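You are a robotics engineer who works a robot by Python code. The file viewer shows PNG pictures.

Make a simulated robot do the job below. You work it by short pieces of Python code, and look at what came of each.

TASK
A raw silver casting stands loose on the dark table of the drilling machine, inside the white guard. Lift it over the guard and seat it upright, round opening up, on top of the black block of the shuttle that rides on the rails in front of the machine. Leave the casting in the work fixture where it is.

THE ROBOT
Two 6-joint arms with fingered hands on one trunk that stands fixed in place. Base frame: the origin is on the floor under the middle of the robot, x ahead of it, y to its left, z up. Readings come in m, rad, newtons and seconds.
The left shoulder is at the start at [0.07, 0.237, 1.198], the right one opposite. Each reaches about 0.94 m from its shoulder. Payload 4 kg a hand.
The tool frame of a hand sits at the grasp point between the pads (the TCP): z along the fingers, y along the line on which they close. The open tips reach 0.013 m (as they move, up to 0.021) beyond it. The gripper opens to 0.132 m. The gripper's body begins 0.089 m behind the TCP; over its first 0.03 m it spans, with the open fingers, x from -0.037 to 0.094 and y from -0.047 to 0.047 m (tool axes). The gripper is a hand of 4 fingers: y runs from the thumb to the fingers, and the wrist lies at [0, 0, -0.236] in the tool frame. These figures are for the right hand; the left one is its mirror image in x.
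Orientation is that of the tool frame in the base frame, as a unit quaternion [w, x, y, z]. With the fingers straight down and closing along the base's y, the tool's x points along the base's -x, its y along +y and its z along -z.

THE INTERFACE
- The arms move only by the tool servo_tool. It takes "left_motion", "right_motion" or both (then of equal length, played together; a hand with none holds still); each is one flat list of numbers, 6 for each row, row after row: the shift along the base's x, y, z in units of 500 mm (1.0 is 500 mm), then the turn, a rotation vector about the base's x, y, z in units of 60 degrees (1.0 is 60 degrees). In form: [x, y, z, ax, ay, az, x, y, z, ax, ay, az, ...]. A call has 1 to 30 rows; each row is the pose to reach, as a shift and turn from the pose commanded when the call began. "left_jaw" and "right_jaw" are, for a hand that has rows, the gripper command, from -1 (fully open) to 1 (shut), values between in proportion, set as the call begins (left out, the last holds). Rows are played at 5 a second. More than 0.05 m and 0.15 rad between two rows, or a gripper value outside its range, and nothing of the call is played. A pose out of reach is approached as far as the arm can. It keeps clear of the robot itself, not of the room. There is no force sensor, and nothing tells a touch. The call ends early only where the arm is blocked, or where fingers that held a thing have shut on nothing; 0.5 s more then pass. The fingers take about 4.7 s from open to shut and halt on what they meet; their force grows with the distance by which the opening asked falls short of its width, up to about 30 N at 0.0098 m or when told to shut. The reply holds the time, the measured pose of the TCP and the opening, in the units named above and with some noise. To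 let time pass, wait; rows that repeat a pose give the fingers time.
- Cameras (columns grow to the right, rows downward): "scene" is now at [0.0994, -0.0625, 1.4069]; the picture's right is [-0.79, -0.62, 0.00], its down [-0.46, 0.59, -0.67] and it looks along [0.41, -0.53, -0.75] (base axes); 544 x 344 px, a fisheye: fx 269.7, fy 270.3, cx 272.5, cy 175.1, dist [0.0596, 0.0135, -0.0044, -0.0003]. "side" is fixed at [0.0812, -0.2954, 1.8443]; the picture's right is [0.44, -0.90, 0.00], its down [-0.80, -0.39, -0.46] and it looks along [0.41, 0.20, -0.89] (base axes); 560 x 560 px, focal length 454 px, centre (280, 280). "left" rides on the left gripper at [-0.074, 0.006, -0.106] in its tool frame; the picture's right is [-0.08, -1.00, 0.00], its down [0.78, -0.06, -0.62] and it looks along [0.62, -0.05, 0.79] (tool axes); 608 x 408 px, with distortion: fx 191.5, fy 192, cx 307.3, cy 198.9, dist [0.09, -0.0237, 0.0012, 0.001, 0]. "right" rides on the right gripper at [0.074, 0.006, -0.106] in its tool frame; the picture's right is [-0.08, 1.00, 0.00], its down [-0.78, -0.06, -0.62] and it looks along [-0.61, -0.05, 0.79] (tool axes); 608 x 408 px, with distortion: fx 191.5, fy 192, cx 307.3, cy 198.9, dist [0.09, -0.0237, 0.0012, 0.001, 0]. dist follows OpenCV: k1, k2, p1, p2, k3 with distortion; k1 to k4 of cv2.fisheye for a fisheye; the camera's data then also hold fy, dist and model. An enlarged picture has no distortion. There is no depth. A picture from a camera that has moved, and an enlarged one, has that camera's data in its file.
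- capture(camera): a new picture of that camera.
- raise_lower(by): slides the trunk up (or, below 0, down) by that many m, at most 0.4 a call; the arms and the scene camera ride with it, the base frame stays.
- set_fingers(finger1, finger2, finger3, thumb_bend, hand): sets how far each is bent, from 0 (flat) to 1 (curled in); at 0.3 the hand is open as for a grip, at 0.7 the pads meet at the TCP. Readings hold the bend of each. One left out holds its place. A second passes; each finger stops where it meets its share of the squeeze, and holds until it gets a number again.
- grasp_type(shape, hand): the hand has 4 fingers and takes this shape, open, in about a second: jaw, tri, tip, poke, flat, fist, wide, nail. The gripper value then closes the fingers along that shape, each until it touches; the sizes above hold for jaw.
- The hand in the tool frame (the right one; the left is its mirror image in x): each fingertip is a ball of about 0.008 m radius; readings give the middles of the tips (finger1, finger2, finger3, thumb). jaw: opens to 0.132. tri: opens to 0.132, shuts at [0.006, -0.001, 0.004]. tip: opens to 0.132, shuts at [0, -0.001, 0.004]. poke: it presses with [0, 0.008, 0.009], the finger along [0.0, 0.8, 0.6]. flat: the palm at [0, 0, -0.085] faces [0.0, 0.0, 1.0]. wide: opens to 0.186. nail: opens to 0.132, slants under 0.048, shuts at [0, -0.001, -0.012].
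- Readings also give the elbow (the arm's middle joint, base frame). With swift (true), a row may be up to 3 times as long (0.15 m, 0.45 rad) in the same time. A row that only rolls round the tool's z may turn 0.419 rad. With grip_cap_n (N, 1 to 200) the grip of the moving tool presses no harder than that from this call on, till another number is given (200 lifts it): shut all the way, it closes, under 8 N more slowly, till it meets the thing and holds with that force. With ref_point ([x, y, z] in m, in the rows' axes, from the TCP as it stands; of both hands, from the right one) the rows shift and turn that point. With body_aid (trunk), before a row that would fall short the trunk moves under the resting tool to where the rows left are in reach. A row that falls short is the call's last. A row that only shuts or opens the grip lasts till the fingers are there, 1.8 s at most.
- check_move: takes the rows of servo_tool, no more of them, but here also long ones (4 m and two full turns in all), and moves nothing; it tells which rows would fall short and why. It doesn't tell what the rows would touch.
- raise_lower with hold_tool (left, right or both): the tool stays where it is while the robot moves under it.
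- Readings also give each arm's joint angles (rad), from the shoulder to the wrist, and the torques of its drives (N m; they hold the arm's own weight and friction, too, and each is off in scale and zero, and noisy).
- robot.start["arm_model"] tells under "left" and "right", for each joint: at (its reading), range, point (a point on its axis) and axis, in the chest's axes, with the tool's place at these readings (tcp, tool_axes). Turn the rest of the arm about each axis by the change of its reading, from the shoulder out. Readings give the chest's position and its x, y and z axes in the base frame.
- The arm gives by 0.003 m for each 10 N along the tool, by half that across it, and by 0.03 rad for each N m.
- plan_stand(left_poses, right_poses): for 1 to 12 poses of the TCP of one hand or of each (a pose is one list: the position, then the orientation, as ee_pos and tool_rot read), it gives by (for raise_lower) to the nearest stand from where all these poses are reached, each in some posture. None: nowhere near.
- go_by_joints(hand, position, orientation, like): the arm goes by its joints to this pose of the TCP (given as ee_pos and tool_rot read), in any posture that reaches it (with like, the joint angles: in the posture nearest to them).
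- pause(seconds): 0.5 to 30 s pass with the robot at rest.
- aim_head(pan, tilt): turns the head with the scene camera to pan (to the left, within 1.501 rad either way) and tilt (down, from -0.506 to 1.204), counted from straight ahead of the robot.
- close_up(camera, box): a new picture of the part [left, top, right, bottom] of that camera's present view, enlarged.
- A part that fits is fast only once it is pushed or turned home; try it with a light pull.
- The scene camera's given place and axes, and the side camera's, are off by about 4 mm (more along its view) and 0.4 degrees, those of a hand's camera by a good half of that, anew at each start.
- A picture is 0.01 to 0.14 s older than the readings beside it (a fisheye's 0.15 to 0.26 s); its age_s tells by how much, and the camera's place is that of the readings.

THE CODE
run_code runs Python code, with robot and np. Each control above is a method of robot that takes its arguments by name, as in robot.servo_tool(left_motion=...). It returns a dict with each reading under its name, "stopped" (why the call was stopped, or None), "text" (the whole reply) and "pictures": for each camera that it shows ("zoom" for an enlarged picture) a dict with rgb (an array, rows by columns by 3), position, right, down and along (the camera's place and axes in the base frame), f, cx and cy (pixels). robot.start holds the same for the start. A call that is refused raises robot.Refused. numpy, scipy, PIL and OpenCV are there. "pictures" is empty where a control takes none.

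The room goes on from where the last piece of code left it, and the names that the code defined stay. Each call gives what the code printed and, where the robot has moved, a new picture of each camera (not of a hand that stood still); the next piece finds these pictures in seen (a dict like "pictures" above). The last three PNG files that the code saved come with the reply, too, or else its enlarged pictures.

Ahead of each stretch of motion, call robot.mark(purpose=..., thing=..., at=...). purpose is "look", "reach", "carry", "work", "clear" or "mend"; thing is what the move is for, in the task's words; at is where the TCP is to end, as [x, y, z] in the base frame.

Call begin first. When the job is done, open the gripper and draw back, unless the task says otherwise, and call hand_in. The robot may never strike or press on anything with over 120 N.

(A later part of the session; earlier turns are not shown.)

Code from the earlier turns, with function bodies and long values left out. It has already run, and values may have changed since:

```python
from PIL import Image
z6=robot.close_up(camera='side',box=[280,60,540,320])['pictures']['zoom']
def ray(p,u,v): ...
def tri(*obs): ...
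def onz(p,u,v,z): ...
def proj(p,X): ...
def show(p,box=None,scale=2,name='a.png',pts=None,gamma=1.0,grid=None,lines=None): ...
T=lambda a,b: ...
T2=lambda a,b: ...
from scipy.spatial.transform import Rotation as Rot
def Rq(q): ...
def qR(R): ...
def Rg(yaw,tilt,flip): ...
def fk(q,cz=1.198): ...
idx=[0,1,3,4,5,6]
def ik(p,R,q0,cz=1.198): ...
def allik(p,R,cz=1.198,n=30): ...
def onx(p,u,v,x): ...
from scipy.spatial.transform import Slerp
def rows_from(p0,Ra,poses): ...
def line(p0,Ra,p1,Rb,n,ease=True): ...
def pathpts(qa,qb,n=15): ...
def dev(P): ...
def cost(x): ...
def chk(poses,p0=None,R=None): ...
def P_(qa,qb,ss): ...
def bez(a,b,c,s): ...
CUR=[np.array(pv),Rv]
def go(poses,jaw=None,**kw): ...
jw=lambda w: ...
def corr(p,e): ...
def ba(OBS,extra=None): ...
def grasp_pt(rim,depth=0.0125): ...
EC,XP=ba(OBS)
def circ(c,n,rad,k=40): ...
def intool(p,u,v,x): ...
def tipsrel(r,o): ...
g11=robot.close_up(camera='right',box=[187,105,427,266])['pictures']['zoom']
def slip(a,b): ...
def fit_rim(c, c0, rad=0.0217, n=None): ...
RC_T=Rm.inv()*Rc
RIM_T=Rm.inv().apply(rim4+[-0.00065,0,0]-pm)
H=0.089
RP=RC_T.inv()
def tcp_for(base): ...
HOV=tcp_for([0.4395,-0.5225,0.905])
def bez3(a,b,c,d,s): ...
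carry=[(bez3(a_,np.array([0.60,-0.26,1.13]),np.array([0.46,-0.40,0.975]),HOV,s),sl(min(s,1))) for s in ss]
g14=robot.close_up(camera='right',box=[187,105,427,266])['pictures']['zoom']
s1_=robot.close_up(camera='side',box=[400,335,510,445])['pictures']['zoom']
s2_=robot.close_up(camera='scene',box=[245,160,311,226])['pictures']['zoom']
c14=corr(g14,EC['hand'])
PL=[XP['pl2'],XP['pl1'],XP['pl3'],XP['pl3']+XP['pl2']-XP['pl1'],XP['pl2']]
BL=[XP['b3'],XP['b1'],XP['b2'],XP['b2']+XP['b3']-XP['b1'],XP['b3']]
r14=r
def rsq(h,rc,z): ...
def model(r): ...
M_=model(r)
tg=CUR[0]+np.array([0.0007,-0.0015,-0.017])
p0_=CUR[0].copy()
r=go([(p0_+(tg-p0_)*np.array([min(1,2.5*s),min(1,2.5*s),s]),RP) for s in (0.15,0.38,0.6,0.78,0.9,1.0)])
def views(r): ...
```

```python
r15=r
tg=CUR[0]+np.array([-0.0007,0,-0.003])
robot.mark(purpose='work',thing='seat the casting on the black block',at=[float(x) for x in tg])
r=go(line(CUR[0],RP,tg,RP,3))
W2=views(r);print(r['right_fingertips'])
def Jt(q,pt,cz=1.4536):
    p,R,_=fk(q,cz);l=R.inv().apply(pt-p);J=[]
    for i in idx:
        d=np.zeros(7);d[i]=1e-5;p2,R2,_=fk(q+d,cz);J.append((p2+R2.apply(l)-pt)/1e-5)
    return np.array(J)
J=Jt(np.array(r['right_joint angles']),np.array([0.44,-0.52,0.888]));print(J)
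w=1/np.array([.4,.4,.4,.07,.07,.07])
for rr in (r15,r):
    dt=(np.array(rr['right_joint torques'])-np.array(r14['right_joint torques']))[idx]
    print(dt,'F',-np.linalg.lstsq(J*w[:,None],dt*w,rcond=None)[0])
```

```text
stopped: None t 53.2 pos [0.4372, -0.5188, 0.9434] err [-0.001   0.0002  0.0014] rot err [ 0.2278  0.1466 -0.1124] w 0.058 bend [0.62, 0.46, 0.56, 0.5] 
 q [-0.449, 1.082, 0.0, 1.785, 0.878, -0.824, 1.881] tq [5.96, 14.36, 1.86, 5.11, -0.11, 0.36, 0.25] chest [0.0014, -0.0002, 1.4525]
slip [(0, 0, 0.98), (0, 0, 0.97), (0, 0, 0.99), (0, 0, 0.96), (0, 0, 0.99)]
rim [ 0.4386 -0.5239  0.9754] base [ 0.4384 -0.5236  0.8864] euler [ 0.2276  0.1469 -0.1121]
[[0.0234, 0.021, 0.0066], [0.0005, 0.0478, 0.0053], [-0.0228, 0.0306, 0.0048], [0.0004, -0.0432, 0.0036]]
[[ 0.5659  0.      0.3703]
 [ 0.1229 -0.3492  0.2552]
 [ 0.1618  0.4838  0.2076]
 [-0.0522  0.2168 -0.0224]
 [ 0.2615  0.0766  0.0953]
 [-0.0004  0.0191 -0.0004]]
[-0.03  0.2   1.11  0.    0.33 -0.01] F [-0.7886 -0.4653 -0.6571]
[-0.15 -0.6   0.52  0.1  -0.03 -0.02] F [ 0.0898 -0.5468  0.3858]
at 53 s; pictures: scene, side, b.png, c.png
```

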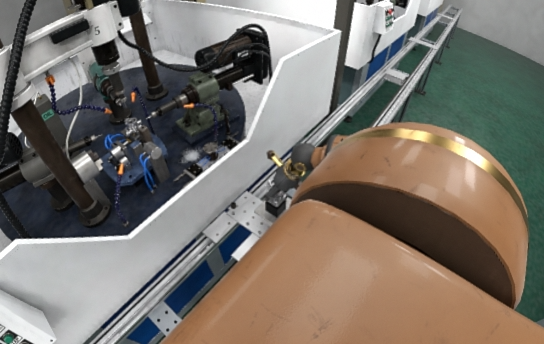

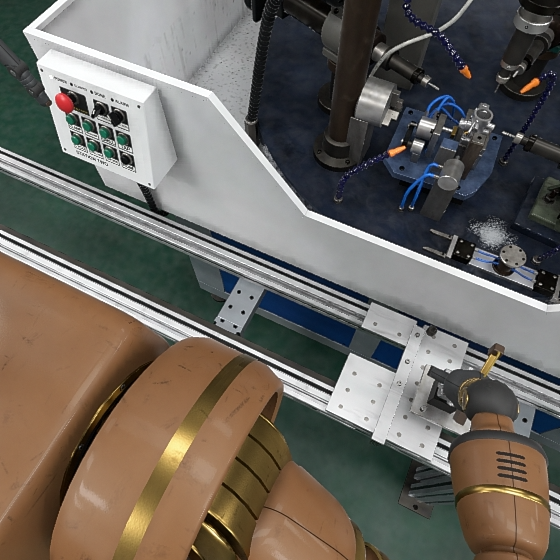

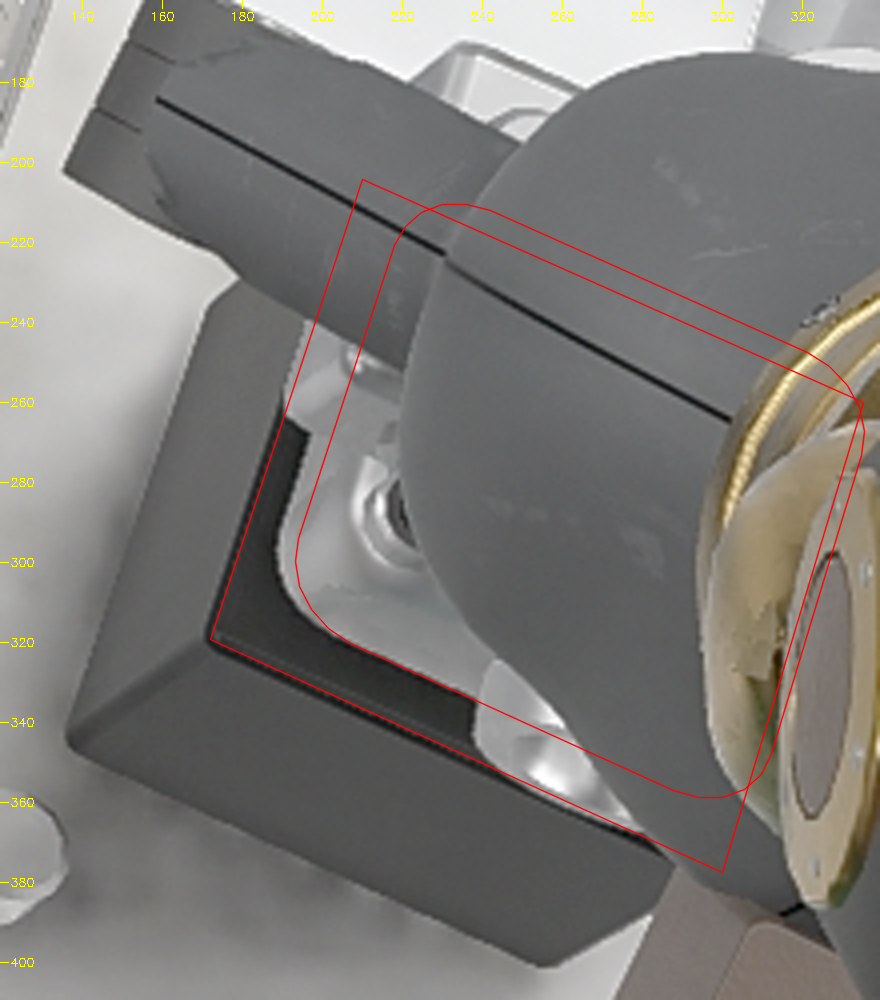

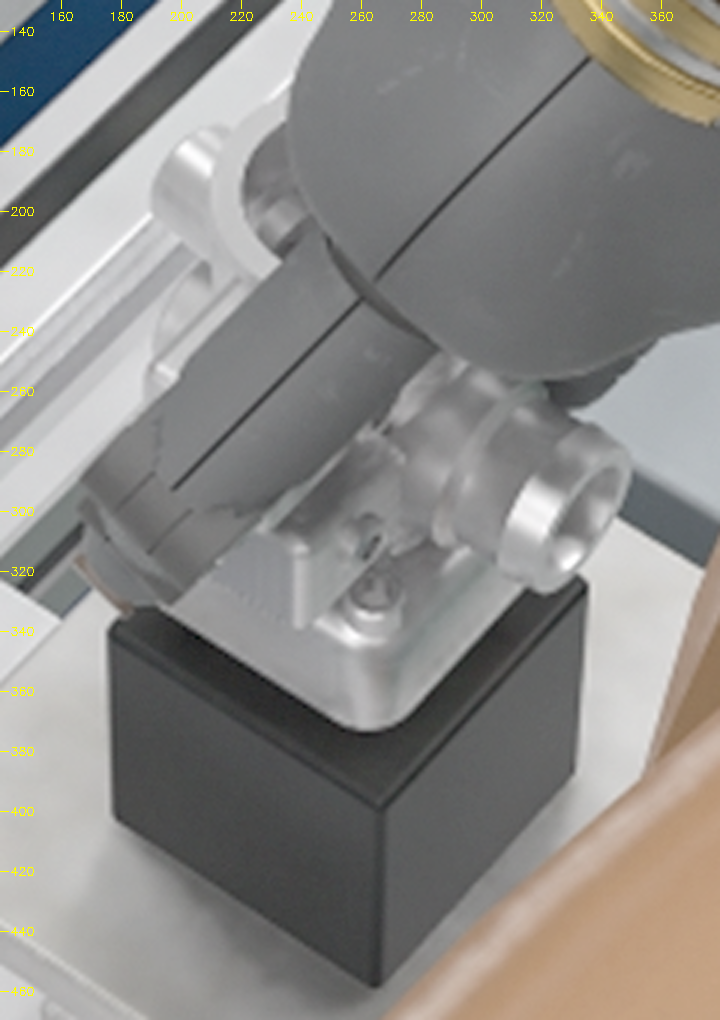

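```python
def force(rr):
    dt=(np.array(rr['right_joint torques'])-np.array([6.0,14.6,1.87,5.0,-0.16,0.38,0.26]))[idx]
    return -np.linalg.lstsq(J*w[:,None],dt*w,rcond=None)[0]
tg=CUR[0]+np.array([0.0004,-0.0004,-0.005])
robot.mark(purpose='work',thing='seat the casting on the black block',at=[float(x) for x in tg])
r=go(line(CUR[0],RP,tg,RP,4));print('F',force(r))
W3=views(r);print(r['right_fingertips'])
```

```text
stopped: None t 54.4 pos [0.4379, -0.5188, 0.9363] err [-0.0007  0.0006 -0.0007] rot err [ 0.1397  0.1486 -0.2484] w 0.058 bend [0.62, 0.46, 0.56, 0.5] 
 q [-0.435, 1.058, 0.0, 1.772, 0.871, -0.833, 1.861] tq [6.34, 14.6, 1.35, 5.22, -0.22, 0.29, 0.17] chest [0.0015, -0.0001, 1.4524]
F [ 0.6737  0.239  -1.2846]
slip [(0, 0, 0.98), (0, 0, 0.97), (0, 0, 0.99), (0, 0, 0.9), (0, 0, 0.99)]
rim [ 0.4393 -0.5239  0.9683] base [ 0.4391 -0.5237  0.8793] euler [ 0.1394  0.1489 -0.2482]
[[0.0234, 0.021, 0.0066], [0.0005, 0.0478, 0.0053], [-0.0228, 0.0306, 0.0048], [0.0004, -0.0432, 0.0036]]
at 54 s; pictures: scene, right, side, b.png, c.png
```

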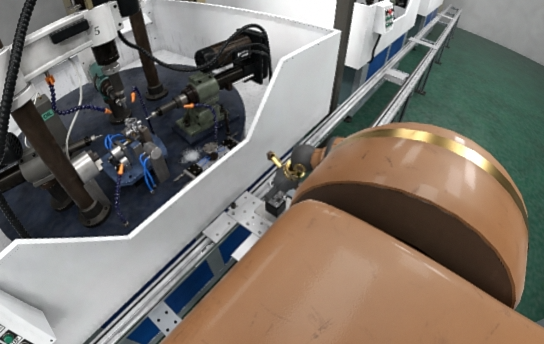

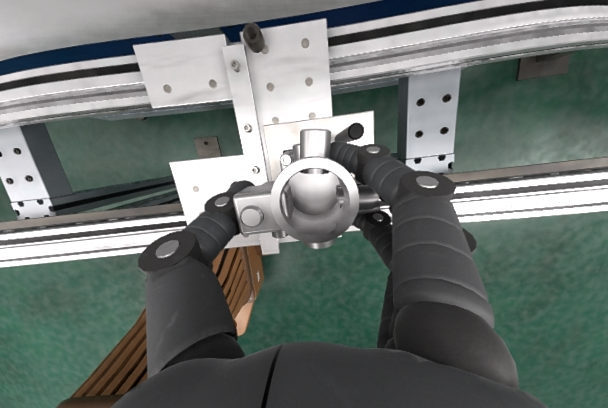

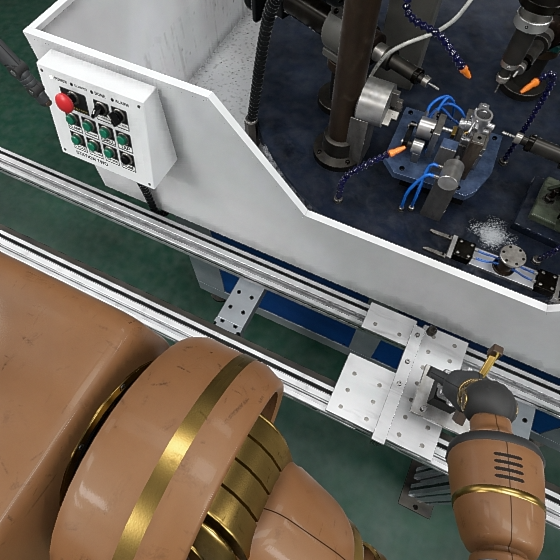

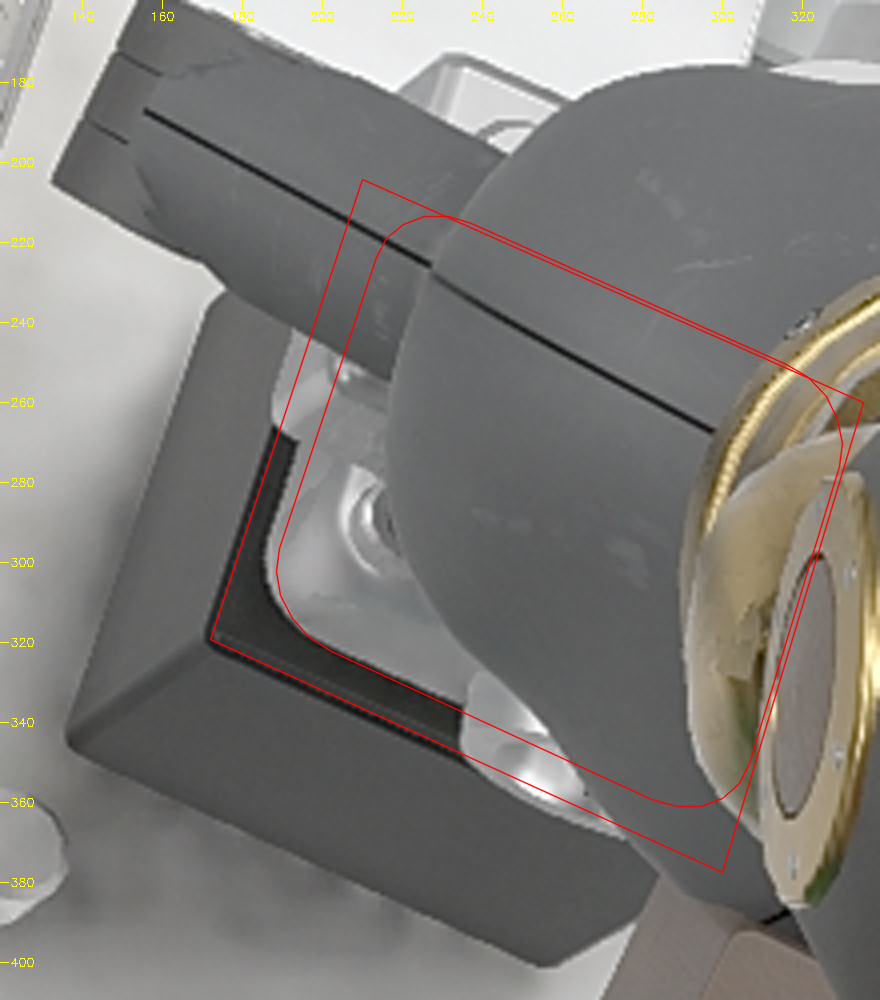

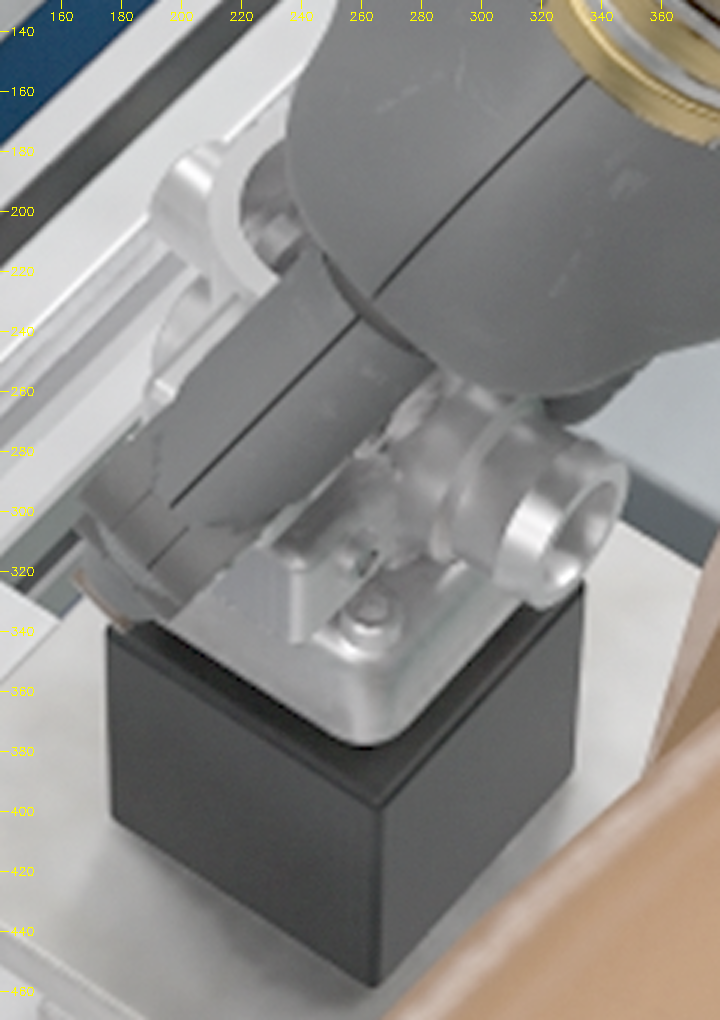

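```python
tg=CUR[0]+np.array([0.0,-0.0005,-0.0105])
robot.mark(purpose='work',thing='seat the casting on the black block',at=[float(x) for x in tg])
r=go(line(CUR[0],RP,tg,RP,6));print('F',force(r))
W4=views(r);print(r['right_fingertips'])
```

```text
stopped: None t 55.7 pos [0.4383, -0.5202, 0.9296] err [-0.0003 -0.0003  0.0031] rot err [ 0.1135  0.0368 -0.136 ] w 0.0577 bend [0.62, 0.46, 0.56, 0.5] 
 q [-0.417, 1.023, 0.0, 1.747, 0.86, -0.838, 1.827] tq [3.52, 12.5, 1.99, 3.62, 0.16, -0.53, 0.22] chest [-0.0003, 0.0002, 1.453]
F [ 1.3849 -0.481   5.8919]
slip [(-2, -2, 0.92), (0, -1, 0.92), (0, -3, 0.87), (-1, 0, 0.62), (0, -1, 0.93)]
rim [ 0.4396 -0.5253  0.9616] base [ 0.4396 -0.5251  0.8726] euler [ 0.1134  0.037  -0.136 ]
[[0.0234, 0.021, 0.0066], [0.0005, 0.0478, 0.0053], [-0.0236, 0.0306, 0.005], [0.0004, -0.0432, 0.0036]]
at 56 s; pictures: scene, right, side, b.png, c.png
```

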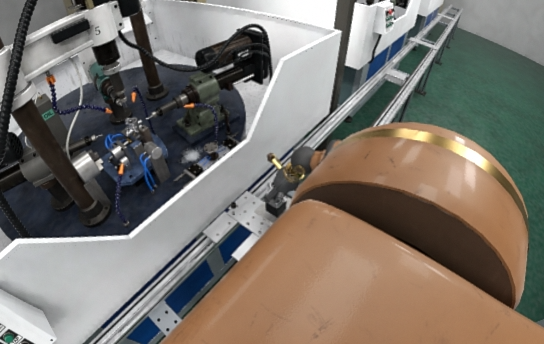

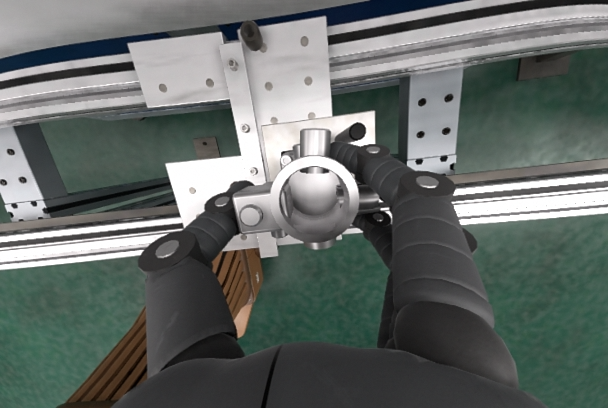

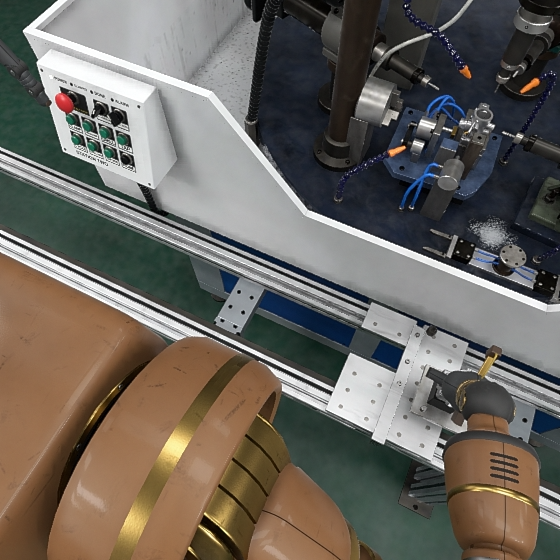

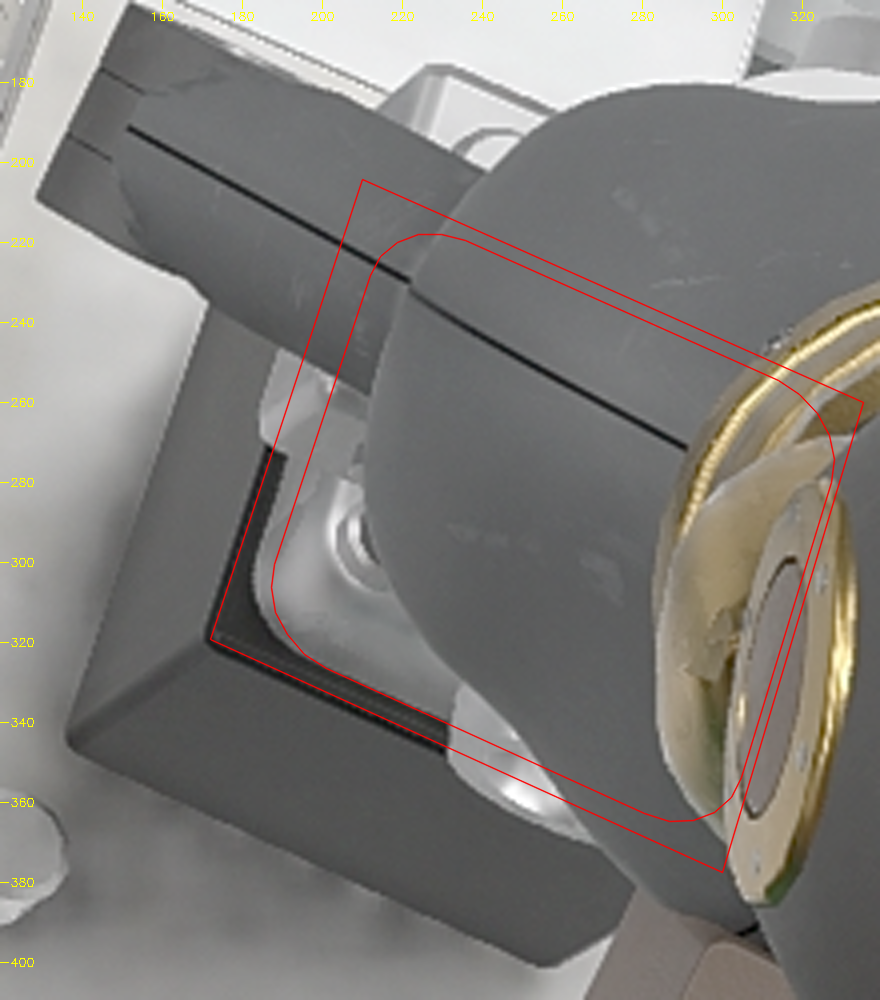

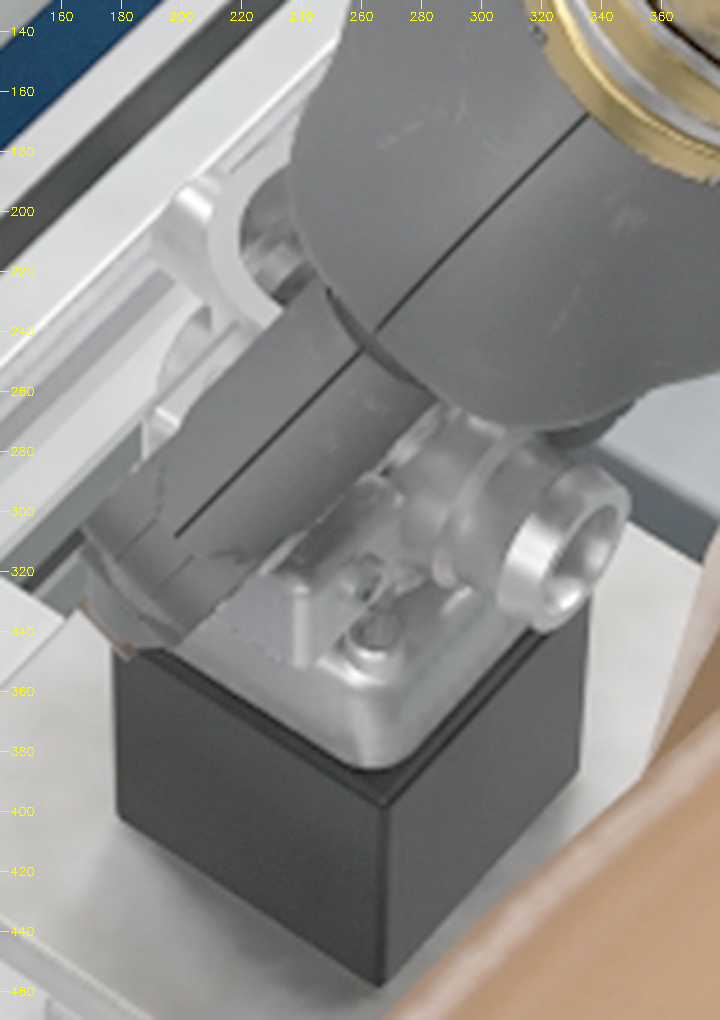

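```python
rel=CUR[0]+[0,0,0.0028]
END=np.array([0.47,-0.46,1.09]);RE=Rg(-2,8,180);sl=Slerp([0,1],Rot.concatenate([RP,RE]))
ss=[0.4*s+0.6*(3*s*s-2*s**3) for s in np.linspace(0,1,13)[1:]]
out=[(bez3(rel,rel+[0,0,0.08],rel+[0.01,0.0,0.125],END,s),sl(min(1,1.8*s))) for s in ss]
q=np.array(r['right_joint angles']);ok=True
for p,R in out:
    q,e=ik(p,R,q,1.453);print(p,q,round(e,4));ok&=(e<1e-4 and q[1]<1.3)
t_=chk([(rel,RP)]+out,CUR[0],CUR[1]);print(t_)
robot.mark(purpose='clear',thing='casting seated on the black block',at=[float(x) for x in END])
p0_=CUR[0].copy()
r=go([(p0_+(rel-p0_)*min(1,k/5),RP) for k in range(1,17)],jaw=jw(0.115))
print(r['right_fingertips'])
ft=np.array(r['right_fingertips'])
if ok and 'every row' in t_ and ft[:3,1].min()>0.056 and ft[3,1]<-0.056:
    r=go(out)
    f1=robot.close_up(camera='side',box=[400,325,510,435])['pictures']['zoom']
    f2=robot.close_up(camera='scene',box=[245,160,311,226])['pictures']['zoom']
```

```text
[ 0.4386 -0.5199  0.9399] [-0.4123  1.0525  0.      1.7669  0.8828 -0.8735  1.8416] 0.0
[ 0.4389 -0.5198  0.9547] [-0.4064  1.1     0.      1.7903  0.9233 -0.9183  1.8637] 0.0
[ 0.4397 -0.5194  0.9721] [-0.3892  1.1481  0.      1.8115  0.9737 -0.9784  1.8799] 0.0
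[ 0.4411 -0.5184  0.9905] [-0.3529  1.1815  0.      1.8265  1.0242 -1.0607  1.8837] 0.0
[ 0.4433 -0.5163  1.0089] [-0.2905  1.1847  0.      1.8334  1.0602 -1.1737  1.8735] 0.0
[ 0.4463 -0.5124  1.0263] [-0.2032  1.1523  0.      1.8324  1.0703 -1.3174  1.8539] 0.0
[ 0.45   -0.5064  1.0421] [-0.1402  1.1295  0.      1.8419  1.0709 -1.4154  1.8538] 0.0
[ 0.4543 -0.4983  1.0561] [-0.1073  1.1246  0.      1.8665  1.0719 -1.4603  1.8736] 0.0
[ 0.4588 -0.4885  1.068 ] [-0.0661  1.1004  0.      1.8892  1.0588 -1.5172  1.8889] 0.0
[ 0.4633 -0.4778  1.0777] [-0.0229  1.0637  0.      1.9092  1.0361 -1.5789  1.8998] 0.0
[ 0.4672 -0.4677  1.0851] [ 0.0157  1.0241  0.      1.9254  1.0104 -1.6357  1.9069] 0.0
[ 0.47 -0.46  1.09] [ 0.0437  0.9917  0.      1.9366  0.9887 -1.6782  1.9107] 0.0
every row is in reach
stopped: None t 61.1 pos [0.438, -0.5217, 0.929] err [-0.0006 -0.0018 -0.0003] rot err [ 0.2278  0.1466 -0.1124] w 0.1166 bend [0.35, 0.35, 0.35, 0.34] 
 q [-0.419, 1.026, 0.0, 1.749, 0.864, -0.838, 1.827] tq [5.45, 13.96, 1.87, 5.29, -0.18, 0.14, 0.2] chest [0.0011, -0.0007, 1.4529]
[[0.0235, 0.0657, 0.0051], [0.0002, 0.0663, 0.0045], [-0.0231, 0.0655, 0.0047], [-0.0003, -0.0677, 0.004]]
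stopped: None t 64.1 pos [0.4687, -0.4603, 1.0911] err [-0.0013 -0.0003  0.0011] rot err [ 0.039   0.0813 -0.181 ] w 0.1166 bend [0.35, 0.35, 0.35, 0.34] 
 q [0.038, 1.004, 0.0, 1.943, 0.998, -1.672, 1.922] tq [9.12, 13.79, 1.84, 4.93, 0.02, -0.01, 0.24] chest [0.0003, 0.0004, 1.4527]
at 64 s; pictures: scene, right, side, 160_zoom.png, 161_zoom.png
```

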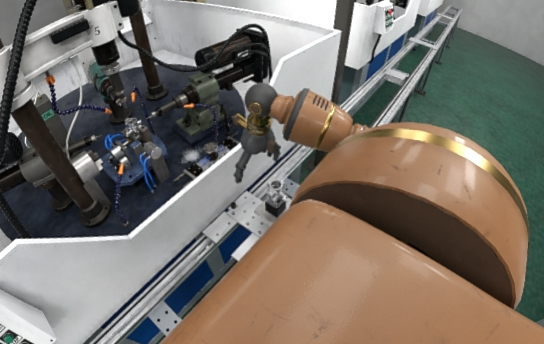

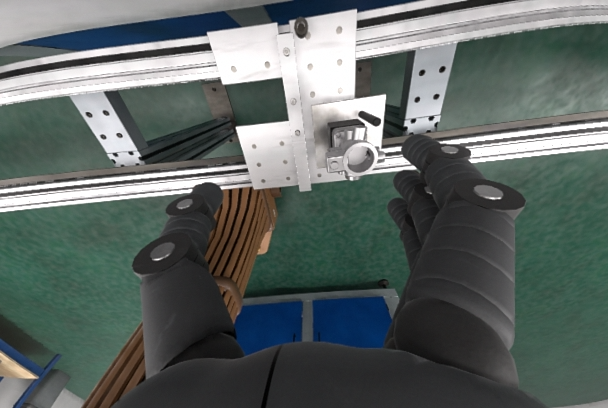

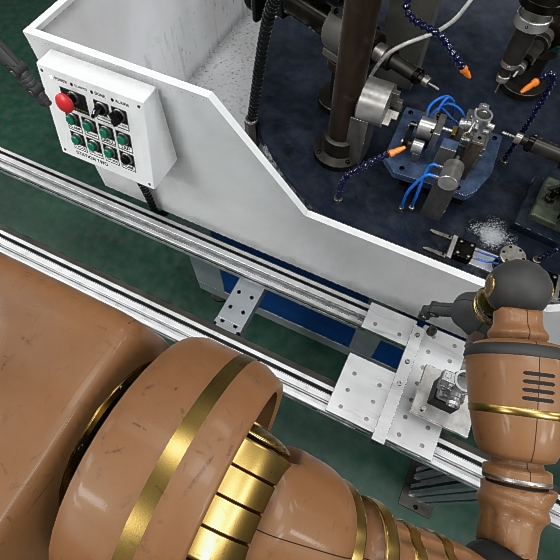

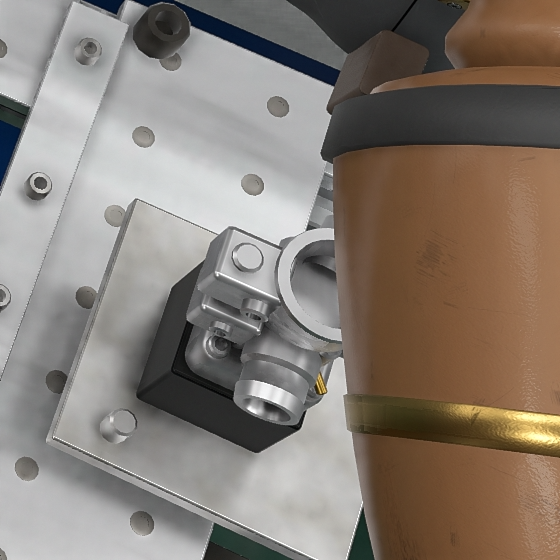

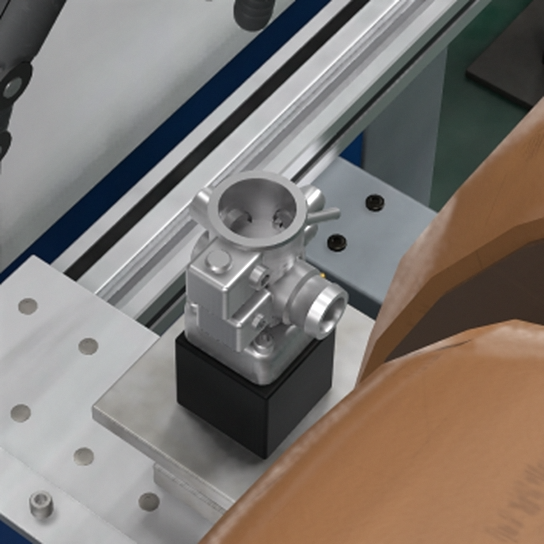

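```python
f3=robot.close_up(camera='right',box=[285,100,415,188])['pictures']['zoom']
o=np.array([0.4396,-0.5235,0.8717+H])
show(corr(f3,EC['hand']),None,1.8,'a.png',gamma=0.8,lines=[circ(o,[0,0,1],0.0217),BL])
f4=robot.close_up(camera='side',box=[280,60,540,320])['pictures']['zoom']
d=np.abs(f4['rgb'].astype(int)-z6['rgb'].astype(int)).max(2).clip(0,85)*3
Image.fromarray(np.hstack([f4['rgb'],np.repeat(d[:,:,None],3,2).astype(np.uint8)])).save('b.png')
```

```text
at 64 s; pictures: a.png, b.png
```

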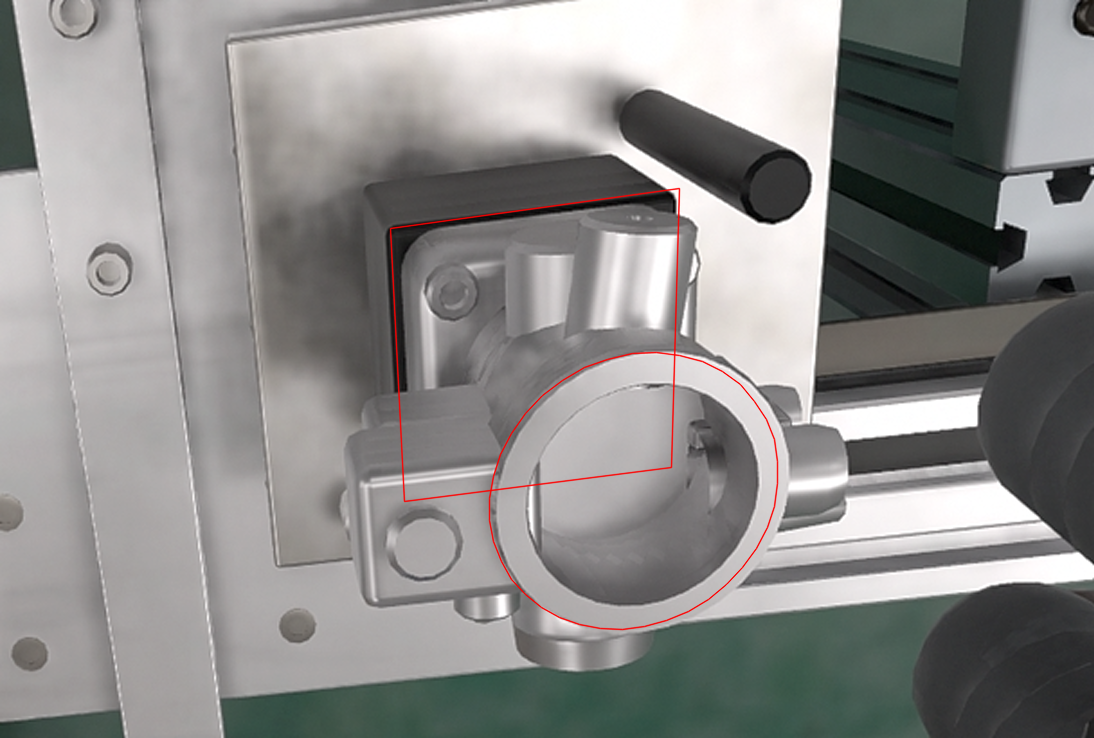

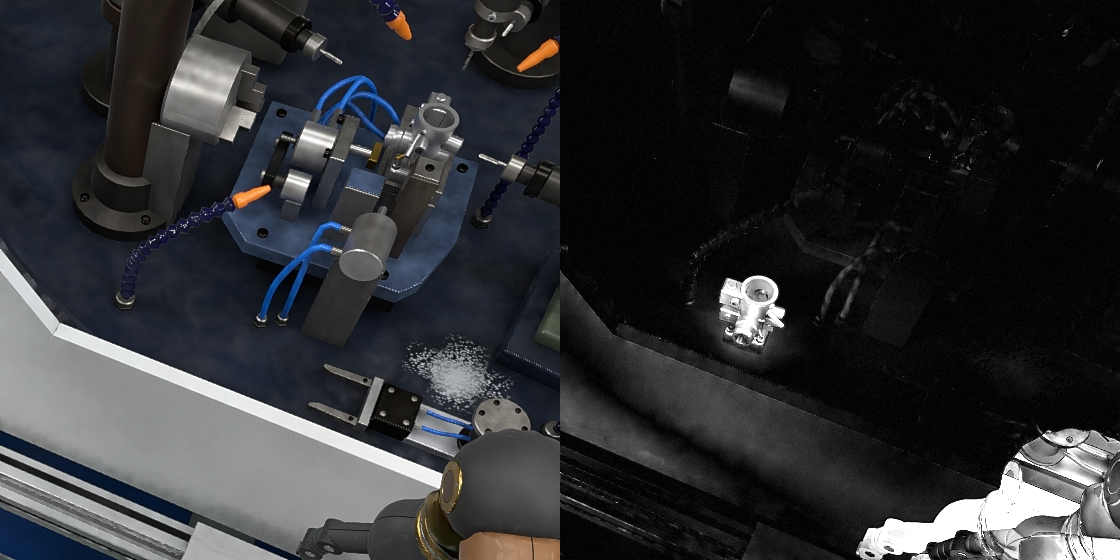

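Request:
hand_in()

```text
Handed in.
```

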